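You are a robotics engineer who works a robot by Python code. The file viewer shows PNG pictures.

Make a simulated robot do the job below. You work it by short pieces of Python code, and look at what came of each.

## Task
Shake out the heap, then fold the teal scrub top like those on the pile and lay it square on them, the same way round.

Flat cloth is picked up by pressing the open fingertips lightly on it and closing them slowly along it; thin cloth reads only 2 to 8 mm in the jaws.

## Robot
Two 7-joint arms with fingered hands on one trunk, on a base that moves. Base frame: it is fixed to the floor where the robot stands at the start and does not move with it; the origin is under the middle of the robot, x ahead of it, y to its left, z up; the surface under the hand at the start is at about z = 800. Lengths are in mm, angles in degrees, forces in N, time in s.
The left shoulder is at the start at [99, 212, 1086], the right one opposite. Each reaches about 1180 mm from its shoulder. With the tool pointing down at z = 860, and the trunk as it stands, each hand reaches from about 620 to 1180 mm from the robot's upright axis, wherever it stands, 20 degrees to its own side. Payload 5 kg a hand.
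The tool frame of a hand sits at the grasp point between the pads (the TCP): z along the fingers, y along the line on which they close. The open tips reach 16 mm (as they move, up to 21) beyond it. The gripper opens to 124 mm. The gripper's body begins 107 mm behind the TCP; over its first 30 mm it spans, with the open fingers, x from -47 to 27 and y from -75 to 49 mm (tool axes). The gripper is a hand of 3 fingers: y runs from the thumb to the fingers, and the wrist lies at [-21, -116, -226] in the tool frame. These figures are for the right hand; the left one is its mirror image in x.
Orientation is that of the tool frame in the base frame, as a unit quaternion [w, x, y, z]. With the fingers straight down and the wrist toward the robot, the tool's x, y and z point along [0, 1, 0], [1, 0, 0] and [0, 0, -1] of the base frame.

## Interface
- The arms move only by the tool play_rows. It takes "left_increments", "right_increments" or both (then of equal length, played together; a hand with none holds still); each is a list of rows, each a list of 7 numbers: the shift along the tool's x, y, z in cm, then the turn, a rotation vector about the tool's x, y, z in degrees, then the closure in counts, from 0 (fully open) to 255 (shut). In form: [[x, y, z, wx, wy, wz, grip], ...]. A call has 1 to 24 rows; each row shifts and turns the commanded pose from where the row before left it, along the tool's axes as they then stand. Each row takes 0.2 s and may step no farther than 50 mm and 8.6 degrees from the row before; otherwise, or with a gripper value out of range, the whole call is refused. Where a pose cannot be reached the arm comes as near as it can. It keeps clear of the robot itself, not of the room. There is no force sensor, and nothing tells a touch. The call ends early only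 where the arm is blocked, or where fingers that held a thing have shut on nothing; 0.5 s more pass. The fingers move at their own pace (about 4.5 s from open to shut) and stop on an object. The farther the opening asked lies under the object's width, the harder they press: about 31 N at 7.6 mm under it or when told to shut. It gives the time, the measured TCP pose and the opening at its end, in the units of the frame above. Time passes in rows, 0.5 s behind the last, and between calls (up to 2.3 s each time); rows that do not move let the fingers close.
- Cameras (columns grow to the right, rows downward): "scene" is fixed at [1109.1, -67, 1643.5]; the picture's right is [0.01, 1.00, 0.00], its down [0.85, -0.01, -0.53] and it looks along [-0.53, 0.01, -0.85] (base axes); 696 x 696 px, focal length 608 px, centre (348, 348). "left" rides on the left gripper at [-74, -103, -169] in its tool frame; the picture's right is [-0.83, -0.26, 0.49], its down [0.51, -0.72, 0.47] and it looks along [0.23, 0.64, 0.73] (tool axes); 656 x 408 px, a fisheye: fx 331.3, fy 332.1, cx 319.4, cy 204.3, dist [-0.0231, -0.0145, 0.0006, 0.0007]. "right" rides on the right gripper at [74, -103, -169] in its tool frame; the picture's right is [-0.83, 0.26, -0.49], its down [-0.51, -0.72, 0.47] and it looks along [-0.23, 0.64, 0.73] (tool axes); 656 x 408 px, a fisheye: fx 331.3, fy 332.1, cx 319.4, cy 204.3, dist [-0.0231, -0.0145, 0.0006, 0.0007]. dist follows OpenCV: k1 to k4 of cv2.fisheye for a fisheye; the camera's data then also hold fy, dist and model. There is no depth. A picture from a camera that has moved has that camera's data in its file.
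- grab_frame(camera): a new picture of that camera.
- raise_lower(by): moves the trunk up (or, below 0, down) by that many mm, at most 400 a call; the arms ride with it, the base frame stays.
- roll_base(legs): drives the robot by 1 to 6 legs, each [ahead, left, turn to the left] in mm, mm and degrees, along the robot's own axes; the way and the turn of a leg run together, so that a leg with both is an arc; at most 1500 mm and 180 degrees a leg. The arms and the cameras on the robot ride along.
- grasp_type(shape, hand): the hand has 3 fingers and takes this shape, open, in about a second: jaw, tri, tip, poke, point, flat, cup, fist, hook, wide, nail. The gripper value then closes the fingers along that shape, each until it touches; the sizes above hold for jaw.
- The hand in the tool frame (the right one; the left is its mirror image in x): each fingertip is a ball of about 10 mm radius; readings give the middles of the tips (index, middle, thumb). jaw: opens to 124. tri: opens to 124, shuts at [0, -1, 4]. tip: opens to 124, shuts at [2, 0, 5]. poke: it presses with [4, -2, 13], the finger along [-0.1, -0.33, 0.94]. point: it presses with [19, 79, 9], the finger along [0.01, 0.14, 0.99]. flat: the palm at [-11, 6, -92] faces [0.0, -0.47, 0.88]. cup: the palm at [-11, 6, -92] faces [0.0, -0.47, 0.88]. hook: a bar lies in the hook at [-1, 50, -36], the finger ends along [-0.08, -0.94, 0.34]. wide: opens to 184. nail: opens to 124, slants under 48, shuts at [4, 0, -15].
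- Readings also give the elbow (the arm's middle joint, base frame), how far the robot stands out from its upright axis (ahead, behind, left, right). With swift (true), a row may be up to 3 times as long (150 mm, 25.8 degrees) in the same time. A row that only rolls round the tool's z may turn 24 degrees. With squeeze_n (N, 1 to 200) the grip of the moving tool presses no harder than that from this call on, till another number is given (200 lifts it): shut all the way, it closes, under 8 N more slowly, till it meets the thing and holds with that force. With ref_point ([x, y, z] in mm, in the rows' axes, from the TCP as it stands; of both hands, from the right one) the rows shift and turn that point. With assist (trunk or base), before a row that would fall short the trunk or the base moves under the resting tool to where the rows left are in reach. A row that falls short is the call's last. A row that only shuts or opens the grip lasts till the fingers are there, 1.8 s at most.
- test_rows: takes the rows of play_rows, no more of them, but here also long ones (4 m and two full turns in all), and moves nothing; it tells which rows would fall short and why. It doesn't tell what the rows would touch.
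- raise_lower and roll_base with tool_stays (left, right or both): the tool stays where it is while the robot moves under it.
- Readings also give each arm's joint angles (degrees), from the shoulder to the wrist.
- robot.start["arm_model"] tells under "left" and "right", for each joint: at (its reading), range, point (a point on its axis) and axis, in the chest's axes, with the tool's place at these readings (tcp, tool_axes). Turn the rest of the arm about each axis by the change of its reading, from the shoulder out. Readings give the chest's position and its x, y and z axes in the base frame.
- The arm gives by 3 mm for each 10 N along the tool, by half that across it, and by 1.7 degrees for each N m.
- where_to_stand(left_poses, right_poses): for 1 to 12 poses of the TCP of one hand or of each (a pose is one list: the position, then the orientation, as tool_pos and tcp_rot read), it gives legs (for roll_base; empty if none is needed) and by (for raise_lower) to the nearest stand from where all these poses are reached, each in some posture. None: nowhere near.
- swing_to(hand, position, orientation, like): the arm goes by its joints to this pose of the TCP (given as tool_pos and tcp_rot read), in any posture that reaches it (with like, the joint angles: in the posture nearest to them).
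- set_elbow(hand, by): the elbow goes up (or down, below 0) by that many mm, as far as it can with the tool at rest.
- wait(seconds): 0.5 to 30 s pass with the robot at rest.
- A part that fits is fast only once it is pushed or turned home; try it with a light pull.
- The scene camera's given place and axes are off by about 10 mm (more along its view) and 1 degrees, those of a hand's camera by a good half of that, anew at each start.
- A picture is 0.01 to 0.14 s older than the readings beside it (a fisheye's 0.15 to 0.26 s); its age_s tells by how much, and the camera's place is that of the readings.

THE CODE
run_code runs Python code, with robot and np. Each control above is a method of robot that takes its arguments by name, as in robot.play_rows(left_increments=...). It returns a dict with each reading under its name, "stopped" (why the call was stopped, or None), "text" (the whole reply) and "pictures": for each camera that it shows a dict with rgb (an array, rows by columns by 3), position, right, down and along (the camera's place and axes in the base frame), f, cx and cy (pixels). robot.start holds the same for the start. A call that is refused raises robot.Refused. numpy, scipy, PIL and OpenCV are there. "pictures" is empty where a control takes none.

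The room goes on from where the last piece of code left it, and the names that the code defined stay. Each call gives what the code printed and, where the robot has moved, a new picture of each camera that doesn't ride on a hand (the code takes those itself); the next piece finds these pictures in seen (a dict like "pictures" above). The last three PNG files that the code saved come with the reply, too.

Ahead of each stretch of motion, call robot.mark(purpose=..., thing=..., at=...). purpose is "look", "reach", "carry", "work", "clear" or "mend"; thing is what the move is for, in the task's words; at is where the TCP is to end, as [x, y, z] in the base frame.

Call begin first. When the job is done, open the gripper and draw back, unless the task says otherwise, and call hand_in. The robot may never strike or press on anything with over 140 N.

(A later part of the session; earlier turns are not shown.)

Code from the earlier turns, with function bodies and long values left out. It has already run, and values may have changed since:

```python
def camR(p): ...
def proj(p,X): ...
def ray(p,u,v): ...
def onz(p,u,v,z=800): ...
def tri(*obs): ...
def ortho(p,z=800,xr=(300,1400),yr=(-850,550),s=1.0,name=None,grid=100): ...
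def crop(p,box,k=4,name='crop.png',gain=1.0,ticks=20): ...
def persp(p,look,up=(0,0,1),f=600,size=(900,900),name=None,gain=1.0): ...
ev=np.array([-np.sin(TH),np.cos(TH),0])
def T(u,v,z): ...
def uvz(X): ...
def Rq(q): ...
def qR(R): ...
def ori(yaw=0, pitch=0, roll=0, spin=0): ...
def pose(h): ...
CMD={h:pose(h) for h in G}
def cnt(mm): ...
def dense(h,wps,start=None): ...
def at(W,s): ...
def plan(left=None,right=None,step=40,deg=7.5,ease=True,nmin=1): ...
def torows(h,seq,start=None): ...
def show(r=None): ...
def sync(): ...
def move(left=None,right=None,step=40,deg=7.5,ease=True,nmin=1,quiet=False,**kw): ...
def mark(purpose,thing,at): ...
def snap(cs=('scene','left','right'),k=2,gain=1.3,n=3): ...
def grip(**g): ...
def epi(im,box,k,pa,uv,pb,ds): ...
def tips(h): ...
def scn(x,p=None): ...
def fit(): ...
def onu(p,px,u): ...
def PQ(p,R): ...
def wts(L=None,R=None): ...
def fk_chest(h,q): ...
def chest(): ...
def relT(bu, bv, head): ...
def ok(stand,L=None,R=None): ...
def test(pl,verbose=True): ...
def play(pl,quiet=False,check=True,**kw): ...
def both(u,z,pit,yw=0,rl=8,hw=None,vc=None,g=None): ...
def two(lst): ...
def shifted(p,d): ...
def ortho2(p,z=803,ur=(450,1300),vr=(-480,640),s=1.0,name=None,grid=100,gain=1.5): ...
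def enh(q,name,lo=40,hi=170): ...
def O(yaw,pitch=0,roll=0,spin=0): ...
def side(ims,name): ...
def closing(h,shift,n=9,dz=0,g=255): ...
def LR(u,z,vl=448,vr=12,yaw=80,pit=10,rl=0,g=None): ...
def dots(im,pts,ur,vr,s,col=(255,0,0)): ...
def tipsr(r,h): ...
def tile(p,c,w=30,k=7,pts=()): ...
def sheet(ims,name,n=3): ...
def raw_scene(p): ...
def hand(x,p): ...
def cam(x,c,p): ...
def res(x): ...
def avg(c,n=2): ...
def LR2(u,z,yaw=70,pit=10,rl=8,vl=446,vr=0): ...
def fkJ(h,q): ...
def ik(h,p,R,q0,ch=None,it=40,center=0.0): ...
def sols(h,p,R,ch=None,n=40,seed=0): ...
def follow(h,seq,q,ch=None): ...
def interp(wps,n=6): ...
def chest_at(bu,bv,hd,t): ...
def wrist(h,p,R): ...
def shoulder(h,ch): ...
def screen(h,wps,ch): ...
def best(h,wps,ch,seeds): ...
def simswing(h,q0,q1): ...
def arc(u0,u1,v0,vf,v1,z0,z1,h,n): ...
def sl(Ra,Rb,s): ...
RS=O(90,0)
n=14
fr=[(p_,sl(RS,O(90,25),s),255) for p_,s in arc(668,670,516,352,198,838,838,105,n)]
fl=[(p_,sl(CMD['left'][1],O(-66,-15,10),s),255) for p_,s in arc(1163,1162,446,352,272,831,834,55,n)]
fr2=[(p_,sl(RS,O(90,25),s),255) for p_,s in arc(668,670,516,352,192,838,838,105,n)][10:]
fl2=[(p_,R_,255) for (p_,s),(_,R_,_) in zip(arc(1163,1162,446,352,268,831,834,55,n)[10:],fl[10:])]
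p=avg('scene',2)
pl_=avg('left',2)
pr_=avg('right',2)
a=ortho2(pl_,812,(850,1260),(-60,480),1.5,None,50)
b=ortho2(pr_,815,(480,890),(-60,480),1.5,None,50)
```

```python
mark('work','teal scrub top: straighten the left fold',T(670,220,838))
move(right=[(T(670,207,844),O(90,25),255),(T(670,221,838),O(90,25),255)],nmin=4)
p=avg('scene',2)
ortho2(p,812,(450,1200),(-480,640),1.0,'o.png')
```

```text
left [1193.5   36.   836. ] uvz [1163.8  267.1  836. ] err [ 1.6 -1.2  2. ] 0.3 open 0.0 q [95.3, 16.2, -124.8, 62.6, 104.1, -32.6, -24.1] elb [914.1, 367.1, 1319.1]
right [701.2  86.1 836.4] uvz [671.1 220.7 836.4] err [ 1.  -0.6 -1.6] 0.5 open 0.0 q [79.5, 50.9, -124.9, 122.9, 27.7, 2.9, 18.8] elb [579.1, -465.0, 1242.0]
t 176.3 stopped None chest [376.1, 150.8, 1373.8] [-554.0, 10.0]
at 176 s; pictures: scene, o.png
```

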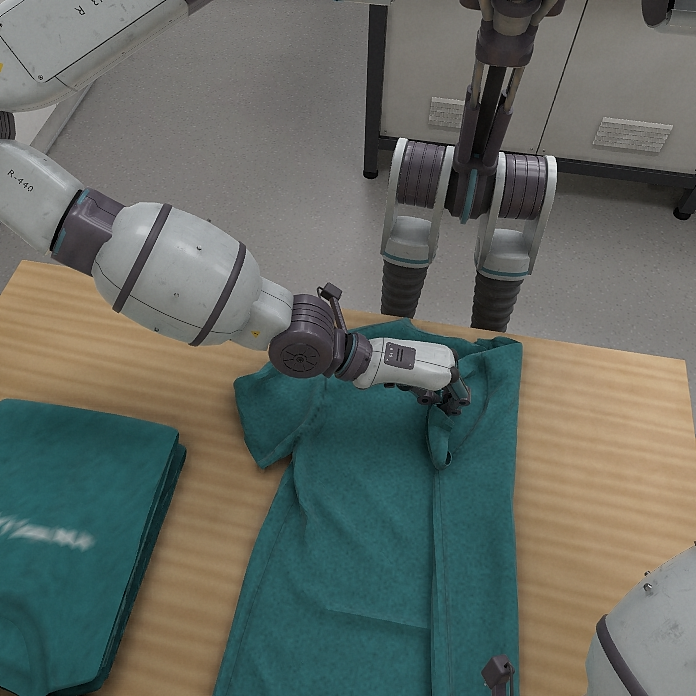

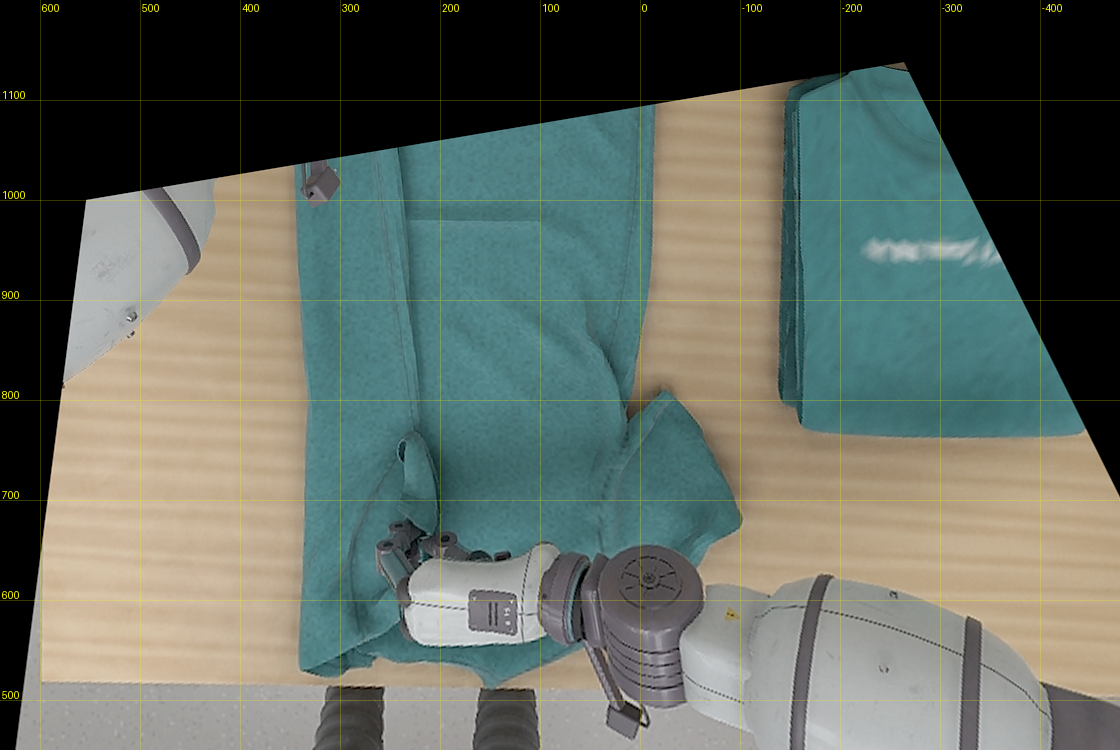

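```python
mark('clear','teal scrub top: let go of the left flap',T(670,150,930))
RL=CMD['left'][1]; RR=CMD['right'][1]
g=cnt(34)
pl={'right':[(T(670,212,837),RR,255),(T(670,200,835),RR,255),(T(670,194,834),RR,255),(T(670,194,834),RR,g)],
    'left':[(T(1162,268,833),RL,255),(T(1162,268,832),RL,255),(T(1162,268,831),RL,255),(T(1162,268,831),RL,g)]}
play(pl,quiet=True)
move(right=[(T(670,175,862),RR,g),(T(680,140,930),O(88,15),g)],left=[(T(1162,256,860),RL,g),(T(1140,262,935),O(-66,-5,5),g)],step=30)
p=avg('scene',2); pl_=avg('left',2); pr_=avg('right',2)
ortho2(p,812,(450,1200),(-480,640),1.0,'o.png')
a=ortho2(pl_,812,(850,1260),(-60,480),1.5,None,50)
b=ortho2(pr_,815,(480,890),(-60,480),1.5,None,50)
side([a,b],'o2.png')
crop(pl_,(0,0,656,408),1.5,'l.png',1.3,0)
```

```text
left [1171.2   35.4  936.7] uvz [1142.   262.2  936.7] err [ 2.  -0.2  1.7] 0.4 open 34.0 q [100.5, 26.1, -118.1, 75.1, 109.6, -32.4, -27.9] elb [908.1, 446.9, 1363.0]
right [695.8   5.3 929.1] uvz [681.5 140.3 929.1] err [ 1.6  0.  -0.9] 0.6 open 33.4 q [110.6, 54.8, -147.0, 134.6, 34.0, -0.8, 22.8] elb [566.9, -489.8, 1398.0]
t 180.5 stopped None chest [376.7, 151.1, 1373.7] [-554.0, 10.0]
at 180 s; pictures: scene, o.png, o2.png, l.png
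```

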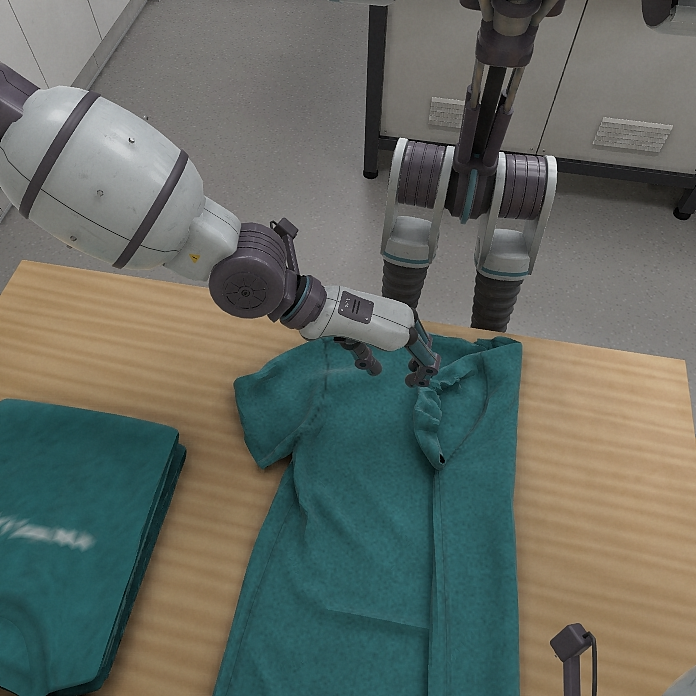

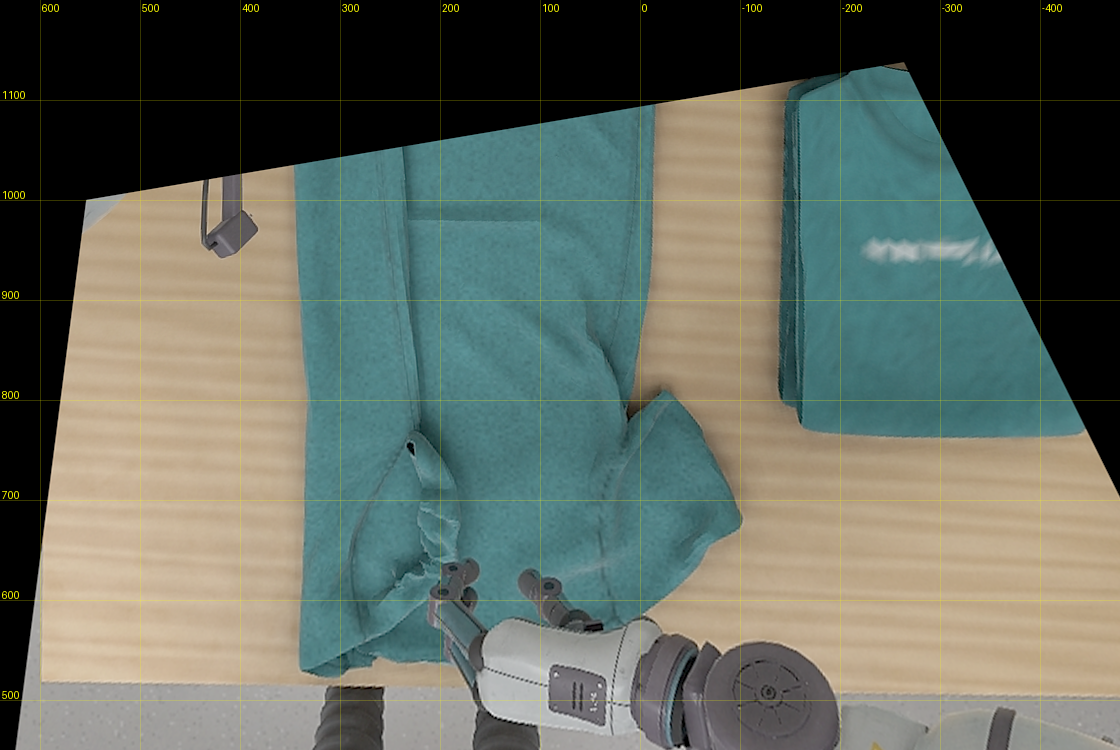

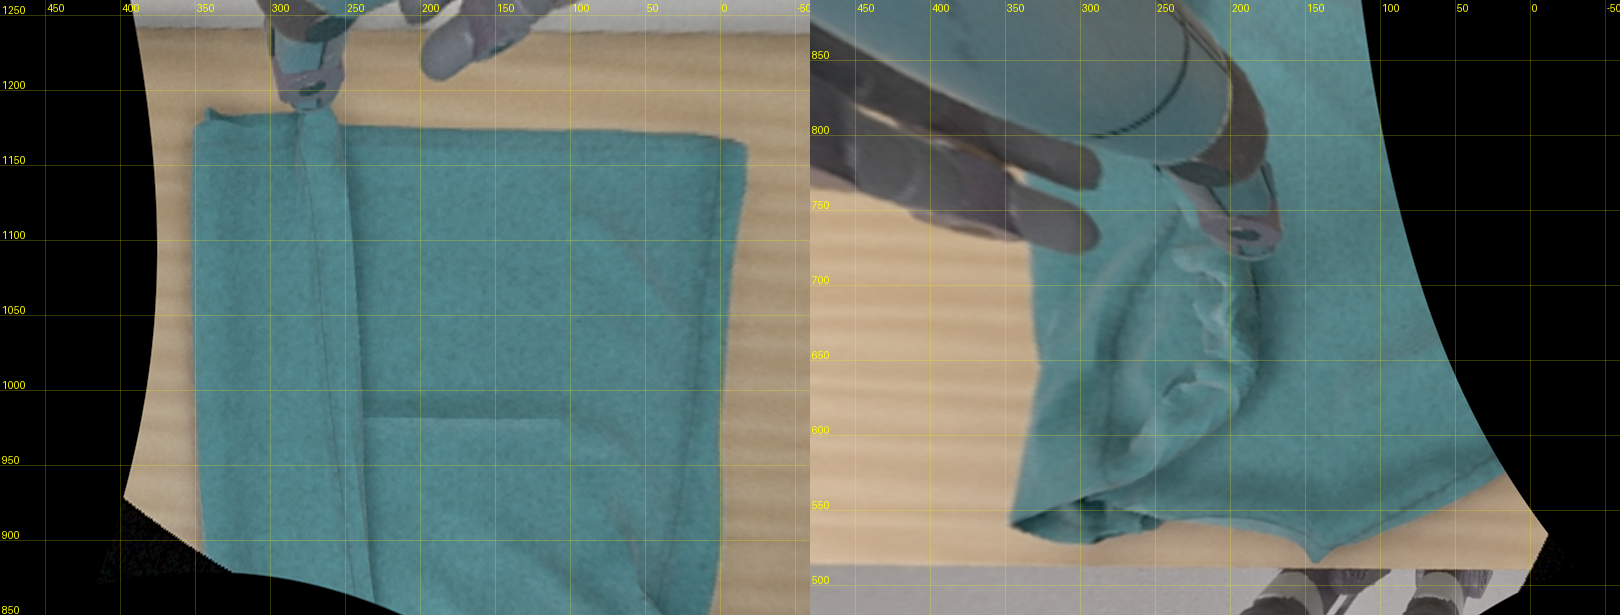

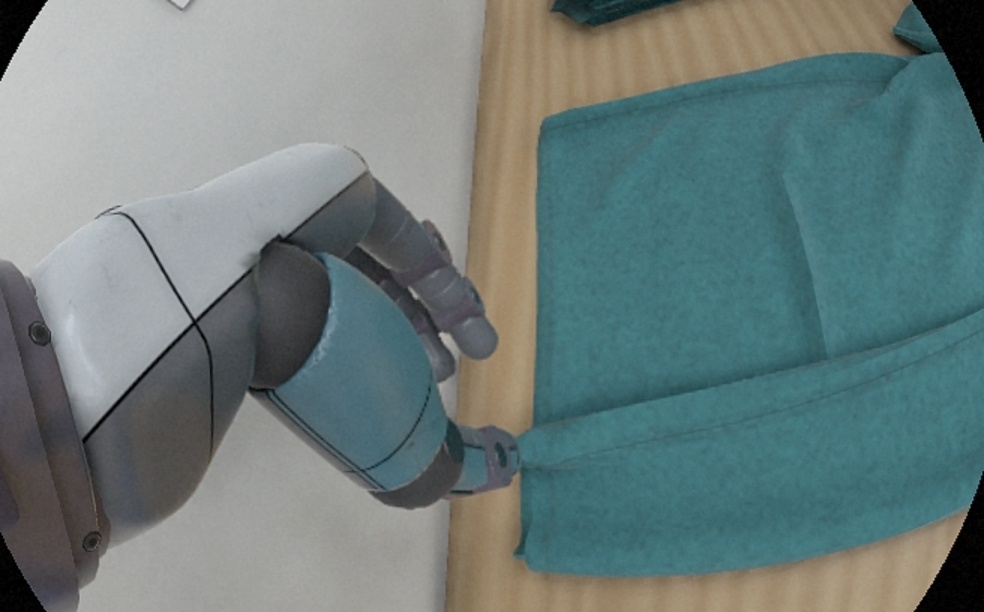

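```python
RH=O(66,10,-10); LS=O(-90,0); g=cnt(44)
pl=plan(right=[(T(800,20,955),O(82,15,-3),g),(T(1090,-8,930),O(70,12,-8),g),(T(1150,-8,862),RH,g)],
        left=[(T(1000,290,950),O(-72,0,3),g),(T(730,130,935),O(-85,0,0),g),(T(672,-80,865),LS,g)],step=45)
print(len(pl['left']),test(pl))
n=14
fl=[(p_,sl(LS,O(-90,25),s),255) for p_,s in arc(670,670,-80,75,200,820,838,110,n)]
fr=[(p_,sl(RH,O(66,-15,-10),s),255) for p_,s in arc(1150,1150,-8,75,155,820,834,55,n)]
full={'left':pl['left']+[(T(672,-80,818),LS,g)]+fl,'right':pl['right']+[(T(1150,-8,818),RH,g)]+fr}
print(test(full))
for t_ in (RH,):
    for v in ([9,32,4],[-16,32,5],[0,-32,2]): print(uvz(T(1150,-8,818)+t_.apply(v)))
```

```text
every row is in reach
17 True
every row is in reach
True
[1154.7   25.1  818. ]
[1177.5   15.2  821.4]
[1138.5  -37.   810.6]
at 180 s; pictures: scene
```

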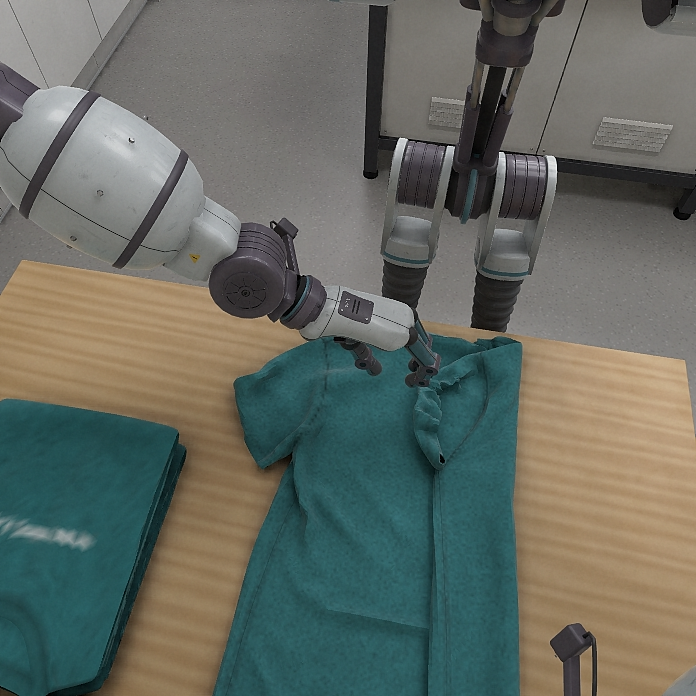

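```python
mark('reach','teal scrub top: right hem corner and right sleeve',T(1146,-8,862))
pl=plan(right=[(T(800,20,955),O(82,15,-3),g),(T(1090,-8,930),O(70,12,-8),g),(T(1146,-8,862),RH,g)],
        left=[(T(1000,290,950),O(-72,0,3),g),(T(730,130,935),O(-85,0,0),g),(T(672,-80,865),LS,g)],step=45)
play(pl)
p=avg('scene',2); pl_=avg('left',2); pr_=avg('right',2)
a=ortho2(pr_,808,(950,1260),(-160,200),2,None,50)
b=ortho2(pl_,808,(520,830),(-160,200),2,None,50)
dots(a,[uvz(t)[:2] for t in tips('right')],(950,1260),(-160,200),2) if False else None
side([a,b],'o2.png')
crop(pl_,(0,0,656,408),1.5,'l.png',1.3,0);crop(pr_,(0,0,656,408),1.5,'r.png',1.3,0)
print([uvz(t) for t in tips('right')],[uvz(t) for t in tips('left')])
```

```text
left [ 645.2 -210.7  866.9] uvz [673.8 -81.4 866.9] err [ 1.5 -1.7  1.9] 0.1 open 42.8 q [83.1, 4.8, -112.0, 109.5, 46.8, -41.0, 32.1] elb [886.9, 271.9, 1223.9]
right [1123.1 -234.6  863.6] uvz [1147.3  -12.   863.6] err [ 0.5 -4.2  1.6] 0.9 open 41.8 q [59.9, 42.7, -61.1, 71.5, 99.5, -43.8, -64.2] elb [590.2, -414.0, 1147.0]
t 189.3 stopped None chest [376.6, 151.4, 1373.6] [-553.0, 10.0]
[array([1153.3,   20.1,  862.6]), array([1174.8,   10.9,  867.5]), array([1135.9,  -41.7,  854. ])] [array([ 664.9, -113.3,  861.7]), array([ 689.5, -113.2,  862.2]), array([673.6, -47.8, 863.1])]
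at 189 s; pictures: scene, o2.png, l.png, r.png
```

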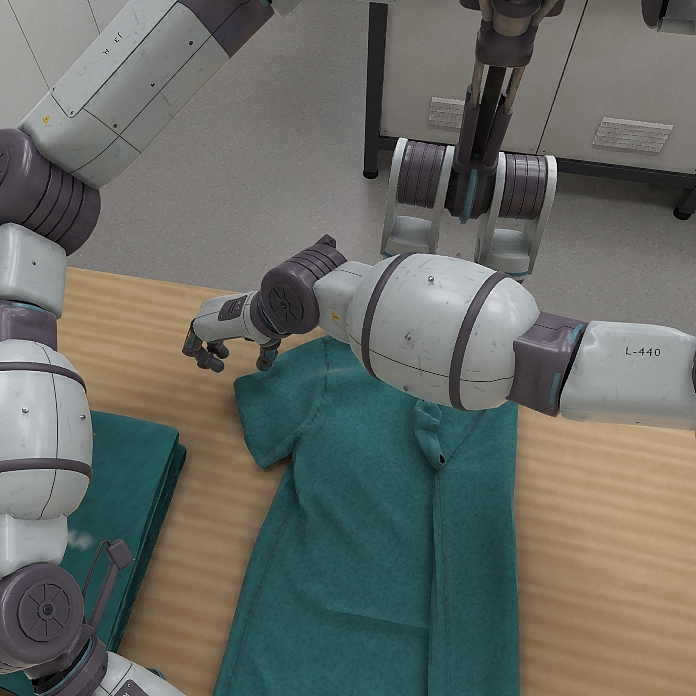

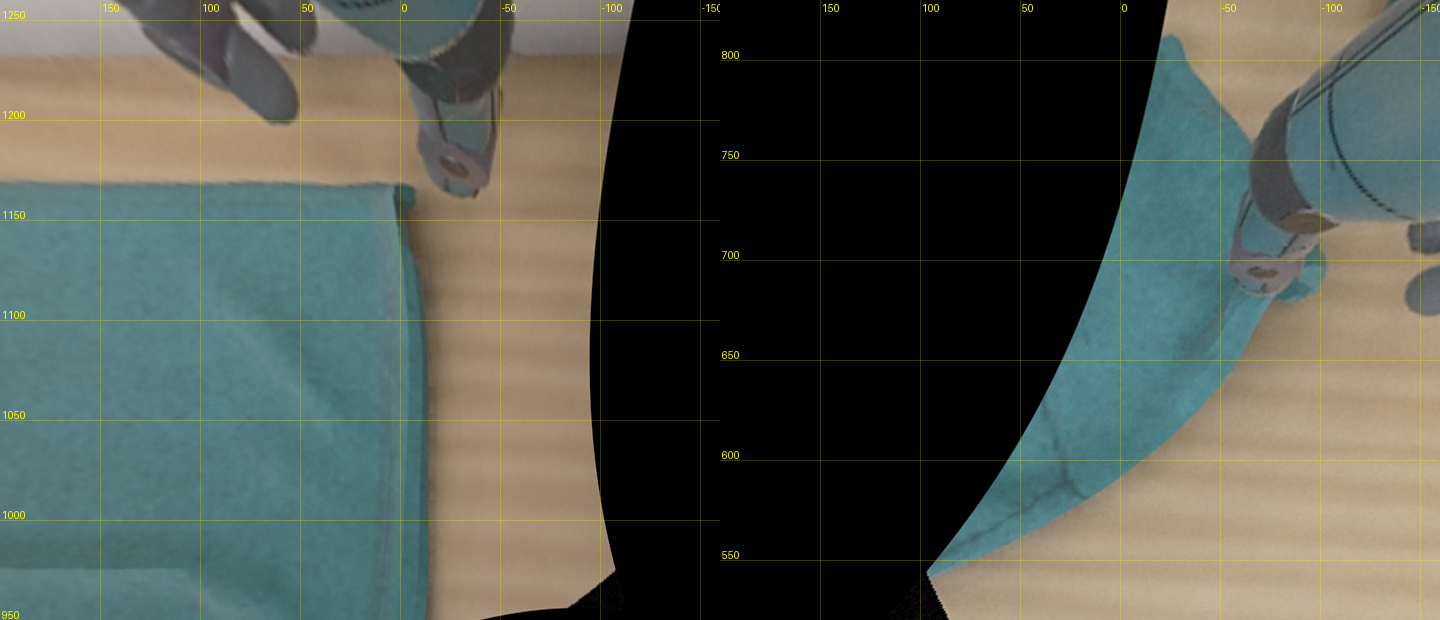

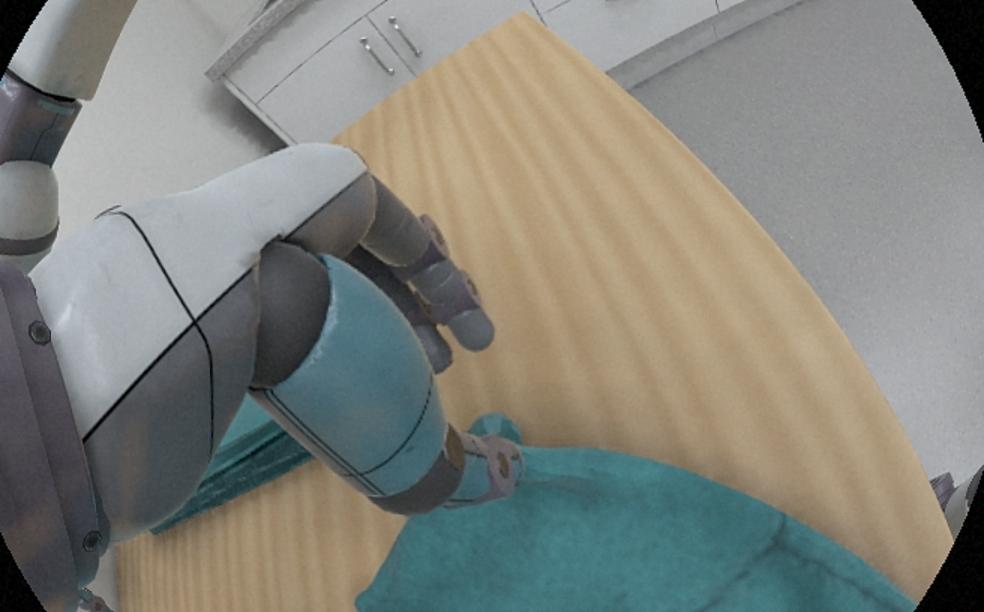

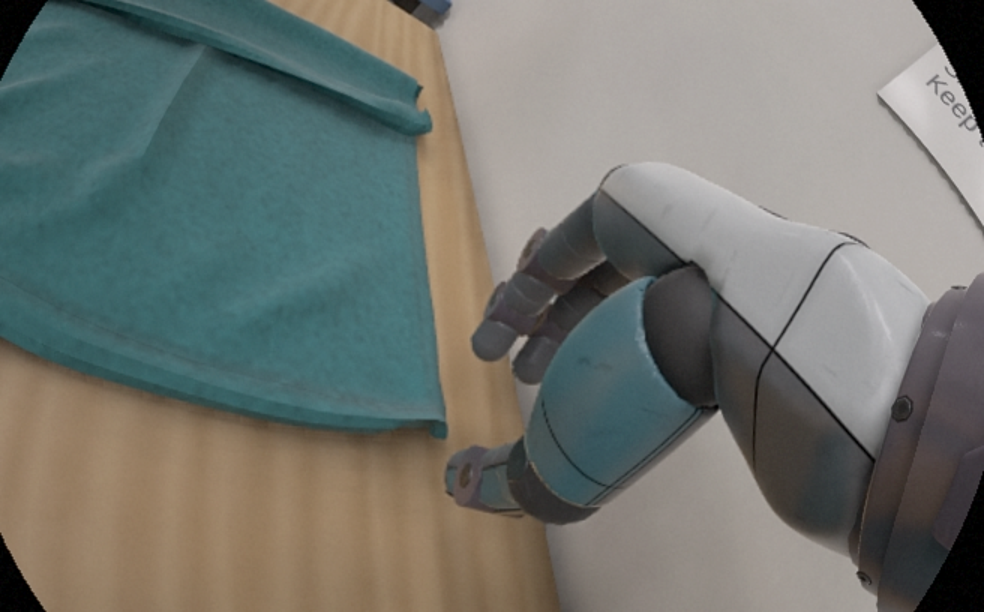

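```python
mark('reach','teal scrub top: right hem corner and right sleeve',T(1145,2,819))
g2=cnt(48)
move(right=[(T(1145,2,838),RH,g),(T(1145,2,819),RH,g)],left=[(T(682,-76,838),LS,g2),(T(682,-76,816),LS,g2)],step=18)
print([uvz(t) for t in tips('right')],[uvz(t) for t in tips('left')])
play({'right':closing('right',ev*4,9,-1),'left':closing('left',ev*2,9,0)})
move(right=[(T(1147,6,832),RH,255)],left=[(T(680,-74,836),LS,255)],nmin=3)
p=avg('scene',2); pl_=avg('left',2); pr_=avg('right',2)
crop(pl_,(0,0,656,408),1.5,'l.png',1.3,0);crop(pr_,(0,0,656,408),1.5,'r.png',1.3,0)
crop(p,(160,280,400,520),4,'c.png',1.4)
```

```text
left [ 655.2 -208.7  817.4] uvz [683.3 -77.5 817.4] err [ 1.  -1.7  1.4] 0.3 open 46.7 q [80.2, 4.8, -114.8, 104.8, 44.7, -36.9, 30.4] elb [878.0, 274.2, 1200.1]
right [1124.  -224.2  825.6] uvz [1146.1   -1.6  825.6] err [ 0.4 -3.8  6.6] 0.7 open 42.2 q [58.0, 40.1, -61.1, 68.1, 99.3, -42.2, -66.7] elb [596.1, -397.8, 1128.9]
t 190.5 stopped None chest [375.1, 151.4, 1373.8] [-553.0, 10.0]
[array([1152.2,   30.5,  824.4]), array([1173.7,   21.3,  829.3]), array([1134.7,  -30.3,  815.9])] [array([ 675. , -111.3,  812.5]), array([ 699.4, -111.7,  812.5]), array([683.4, -43.3, 813.3])]
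left [ 657.1 -206.6  817.5] uvz [684.7 -75.  817.5] err [ 2.5 -1.5  1.5] 0.3 open 0.0 q [80.3, 5.1, -114.7, 105.2, 44.6, -37.0, 30.4] elb [879.0, 277.0, 1200.0]
right [1124.8 -221.2  822.5] uvz [1146.3    1.5  822.5] err [ 0.4 -4.7  4.5] 0.8 open 0.0 q [57.8, 39.8, -61.1, 68.1, 99.1, -41.9, -66.9] elb [596.0, -397.0, 1127.0]
t 192.9 stopped None chest [376.0, 150.8, 1373.6] [-553.0, 10.0]
left [ 655.  -205.4  837.6] uvz [682.4 -74.3 837.6] err [ 2.3 -0.7  1.6] 0.3 open 0.0 q [81.5, 5.5, -113.7, 107.2, 45.4, -38.5, 30.9] elb [882.9, 278.9, 1211.0]
right [1127.5 -220.6  834.6] uvz [1148.9    2.6  834.6] err [ 1.2 -3.7  2.6] 1.0 open 0.0 q [58.4, 40.2, -60.9, 69.0, 98.8, -42.5, -65.8] elb [596.8, -399.1, 1130.8]
t 194.6 stopped None chest [376.8, 150.6, 1373.6] [-553.0, 10.0]
at 195 s; pictures: scene, l.png, r.png, c.png
```

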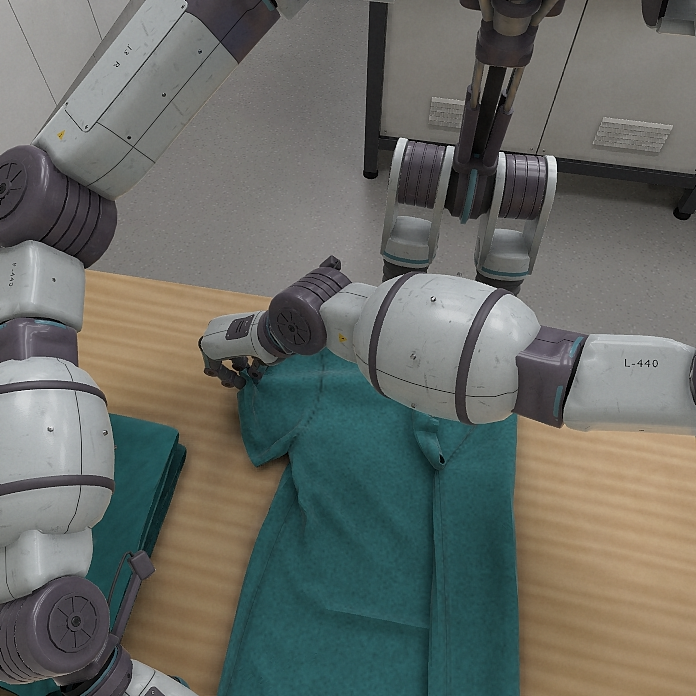

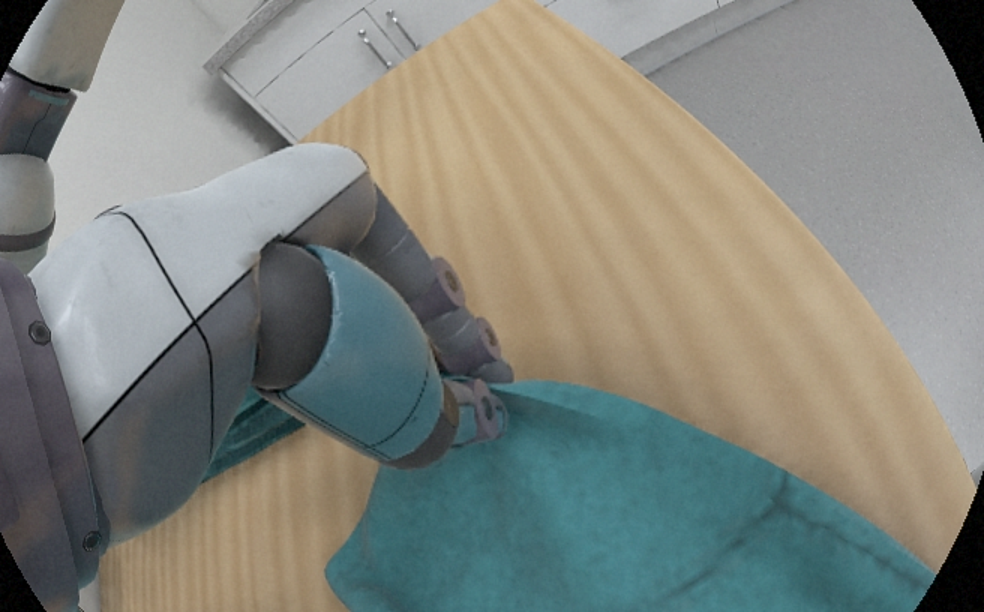

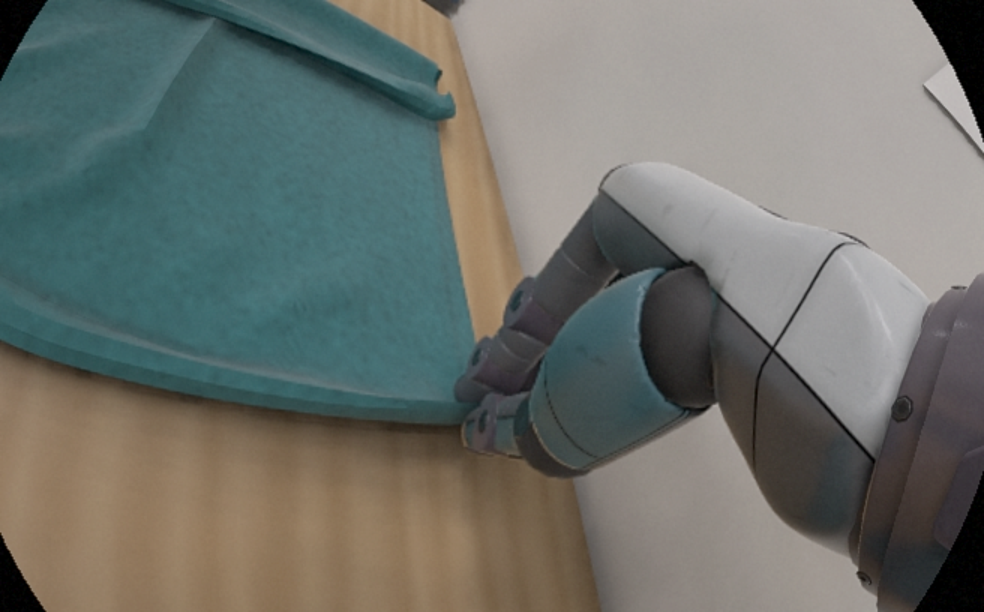

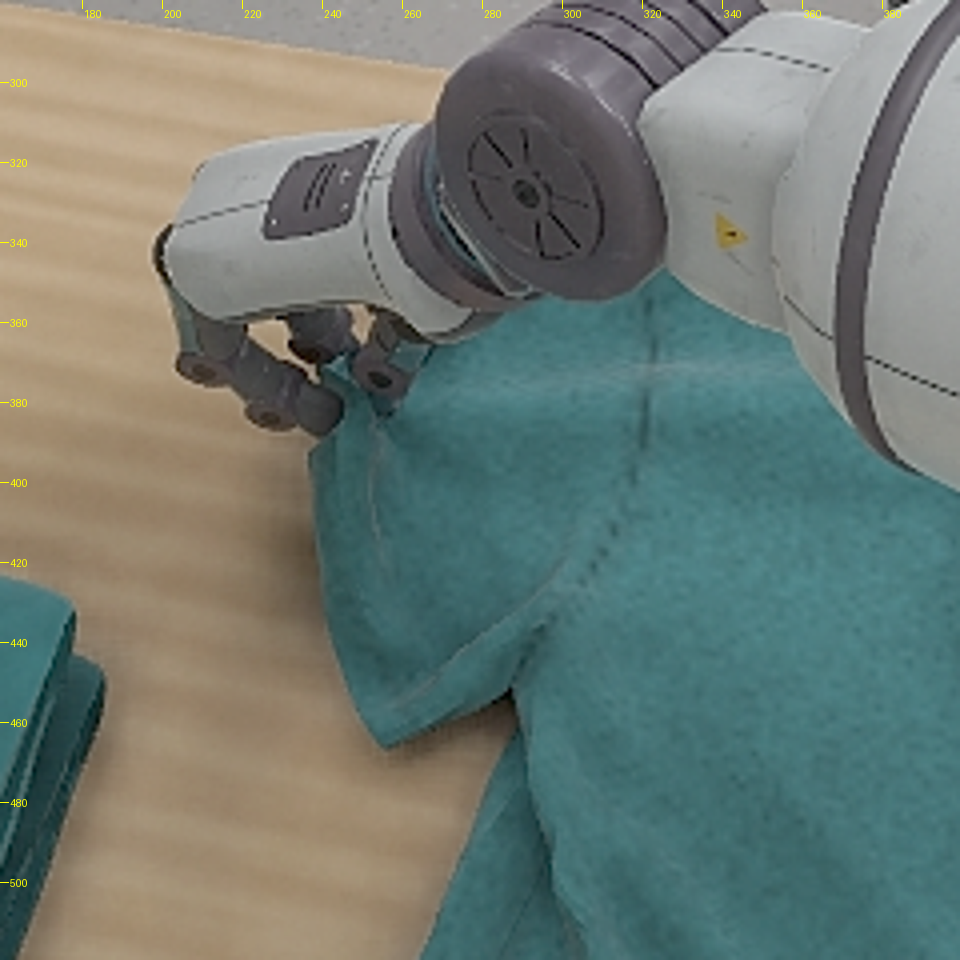

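```python
n=14
fl=[(p_,sl(LS,O(-90,25),s),255) for p_,s in arc(680,678,-74,68,172,836,840,88,n)]
fr=[(p_,sl(RH,O(66,-15,-10),s),255) for p_,s in arc(1147,1150,6,80,148,832,834,45,n)]
mark('work','teal scrub top: fold right side and sleeve in',fl[-1][0])
print(test({'right':fr,'left':fl}))
play({'right':fr[:11],'left':fl[:11]})
p=avg('scene',2); pl_=avg('left',2); pr_=avg('right',2)
a=ortho2(pr_,812,(850,1260),(-60,480),1.5,None,50)
b=ortho2(pl_,815,(480,890),(-60,480),1.5,None,50)
side([a,b],'o2.png')
crop(pr_,(0,0,656,408),1.5,'r.png',1.3,0)
ortho2(p,812,(450,1200),(-480,640),1.0,'o.png')
```

```text
every row is in reach
True
left [697.1  20.8 886.6] uvz [679.8 155.8 886.6] err [ 1.3 -0.7  0.8] 0.5 open 0.0 q [81.7, 44.6, -118.8, 127.9, 30.5, -11.0, 23.5] elb [832.9, 595.0, 1243.0]
right [1156.1  -91.4  860.6] uvz [1151.8  134.9  860.6] err [ 1.8 -3.2  3.1] 0.9 open 0.0 q [71.9, 28.4, -76.5, 71.3, 69.9, -53.6, -27.1] elb [701.0, -330.9, 1175.9]
t 198.9 stopped None chest [377.1, 150.4, 1373.3] [-553.0, 10.0]
at 200 s; pictures: scene, o2.png, r.png, o.png
```

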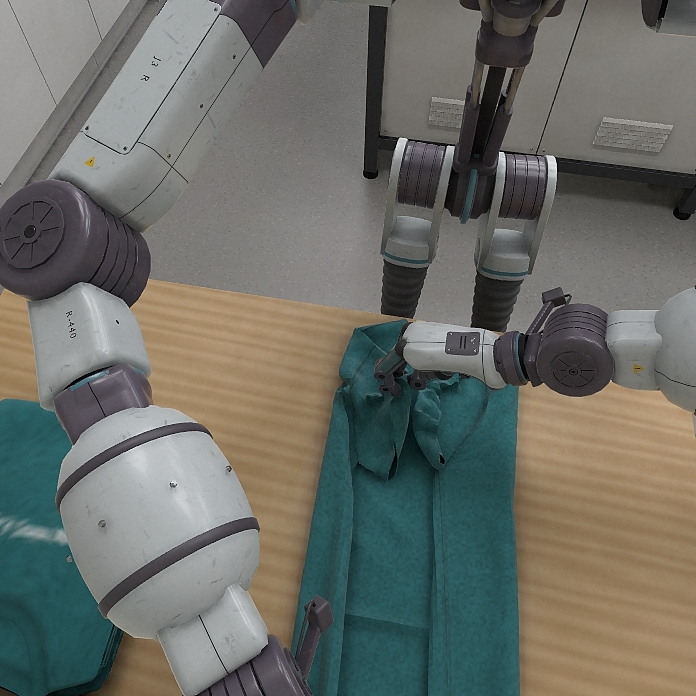

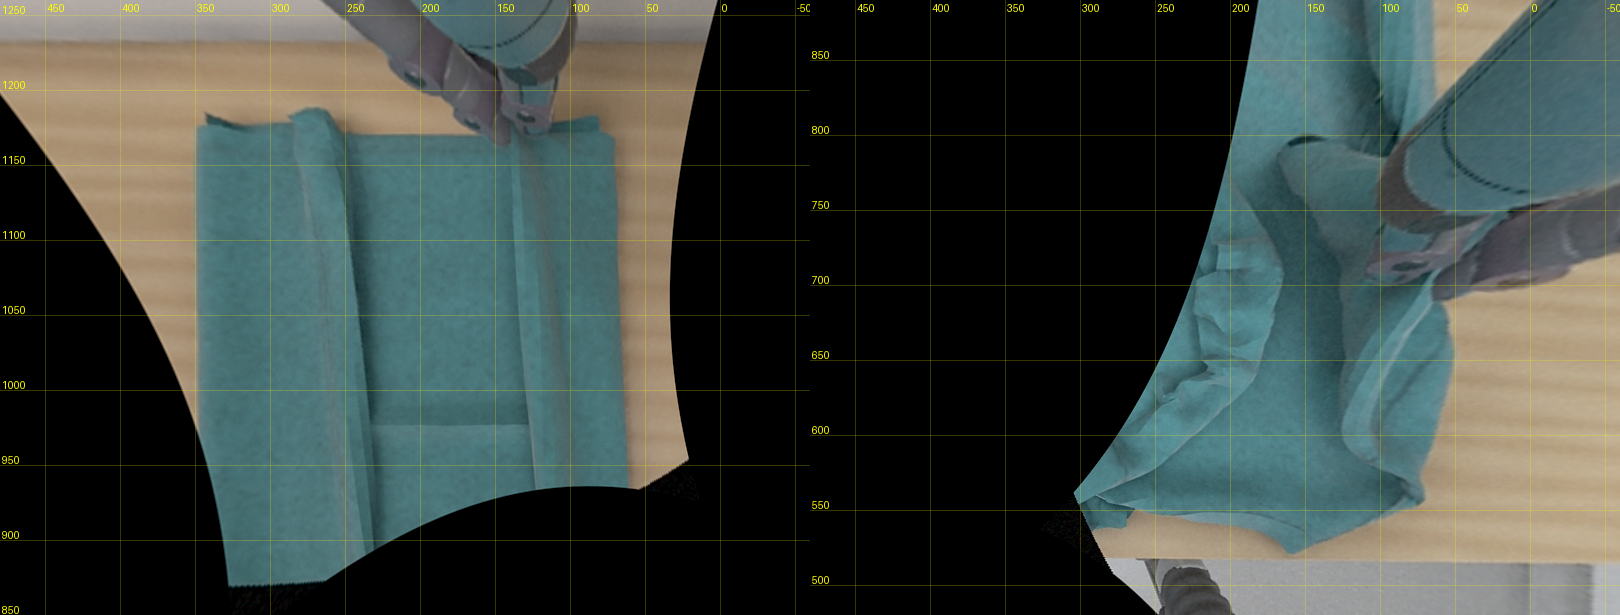

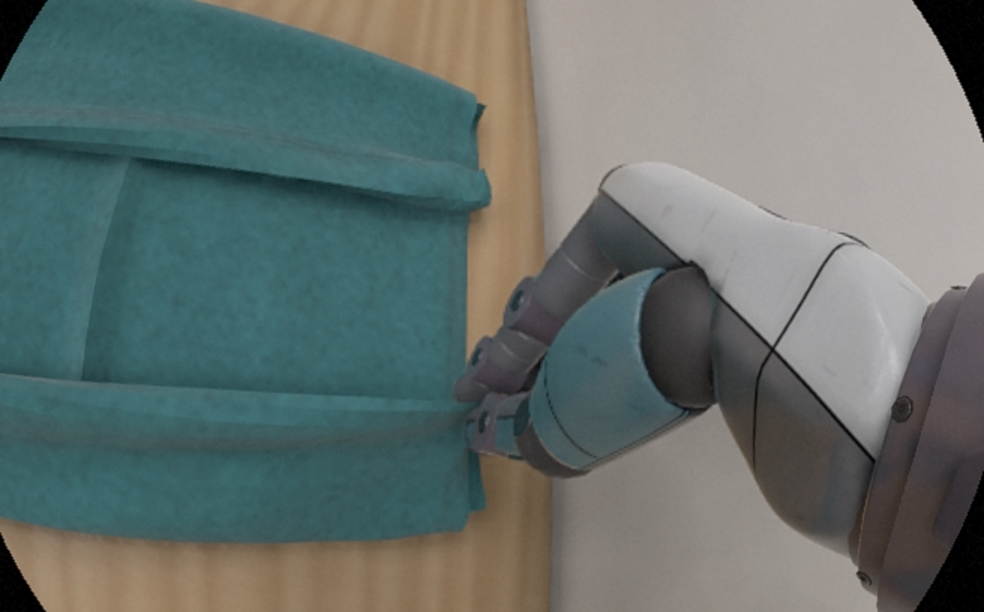

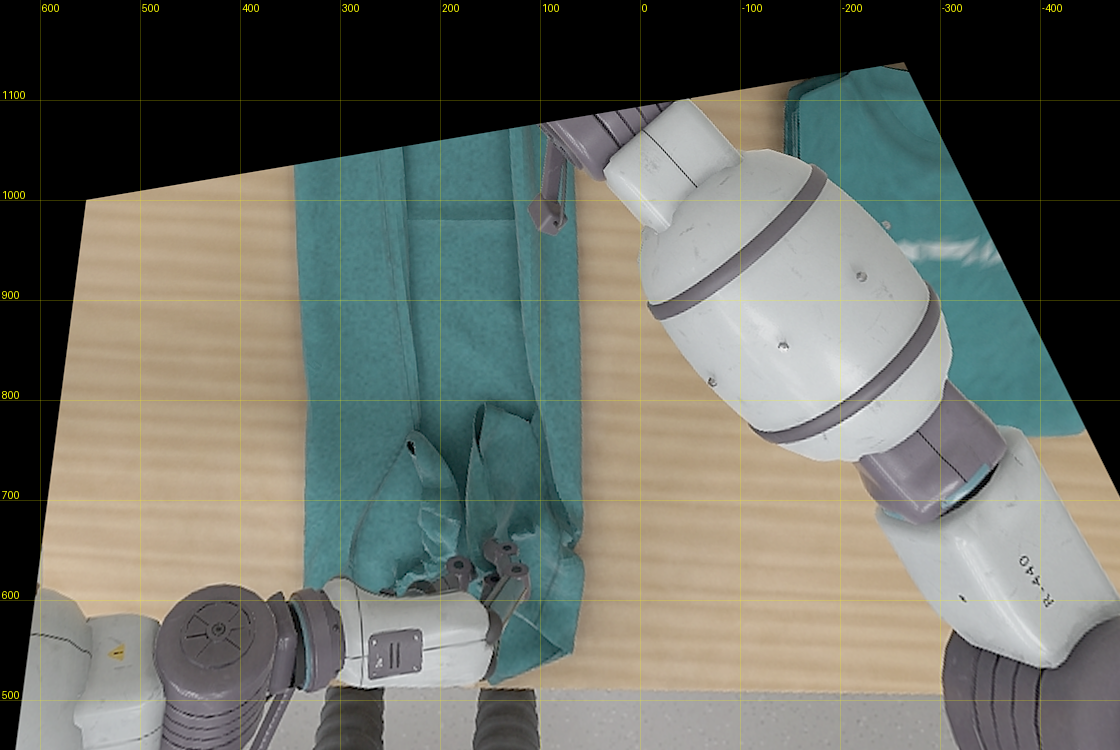

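```python
move(left=[(T(676,182,872),O(-90,23),255),(T(674,200,846),O(-90,25),255)],right=[(T(1151,152,848),O(66,-13,-10),255),(T(1152,163,832),O(66,-15,-10),255)],step=20)
p=avg('scene',2); pl_=avg('left',2); pr_=avg('right',2)
a=ortho2(pr_,812,(850,1260),(-60,480),1.5,None,50)
b=ortho2(pl_,815,(480,890),(-60,480),1.5,None,50)
side([a,b],'o2.png')
crop(p,(310,300,550,540),4,'c.png',1.4)
ortho2(p,812,(450,1200),(-480,640),1.0,'o.png')
```

```text
left [700.7  64.7 846.7] uvz [674.8 199.6 846.7] err [ 0.7 -0.6  0.7] 0.4 open 0.0 q [78.6, 49.4, -122.1, 123.8, 27.6, 0.1, 19.7] elb [804.0, 631.9, 1234.1]
right [1164.3  -68.4  835. ] uvz [1155.4  159.   835. ] err [ 2.6 -4.5  3. ] 1.0 open 0.0 q [72.2, 23.3, -78.2, 65.8, 67.6, -55.5, -25.8] elb [723.1, -294.1, 1170.0]
t 204.2 stopped None chest [377.0, 150.6, 1373.3] [-553.0, 10.0]
at 205 s; pictures: scene, o2.png, c.png, o.png
```

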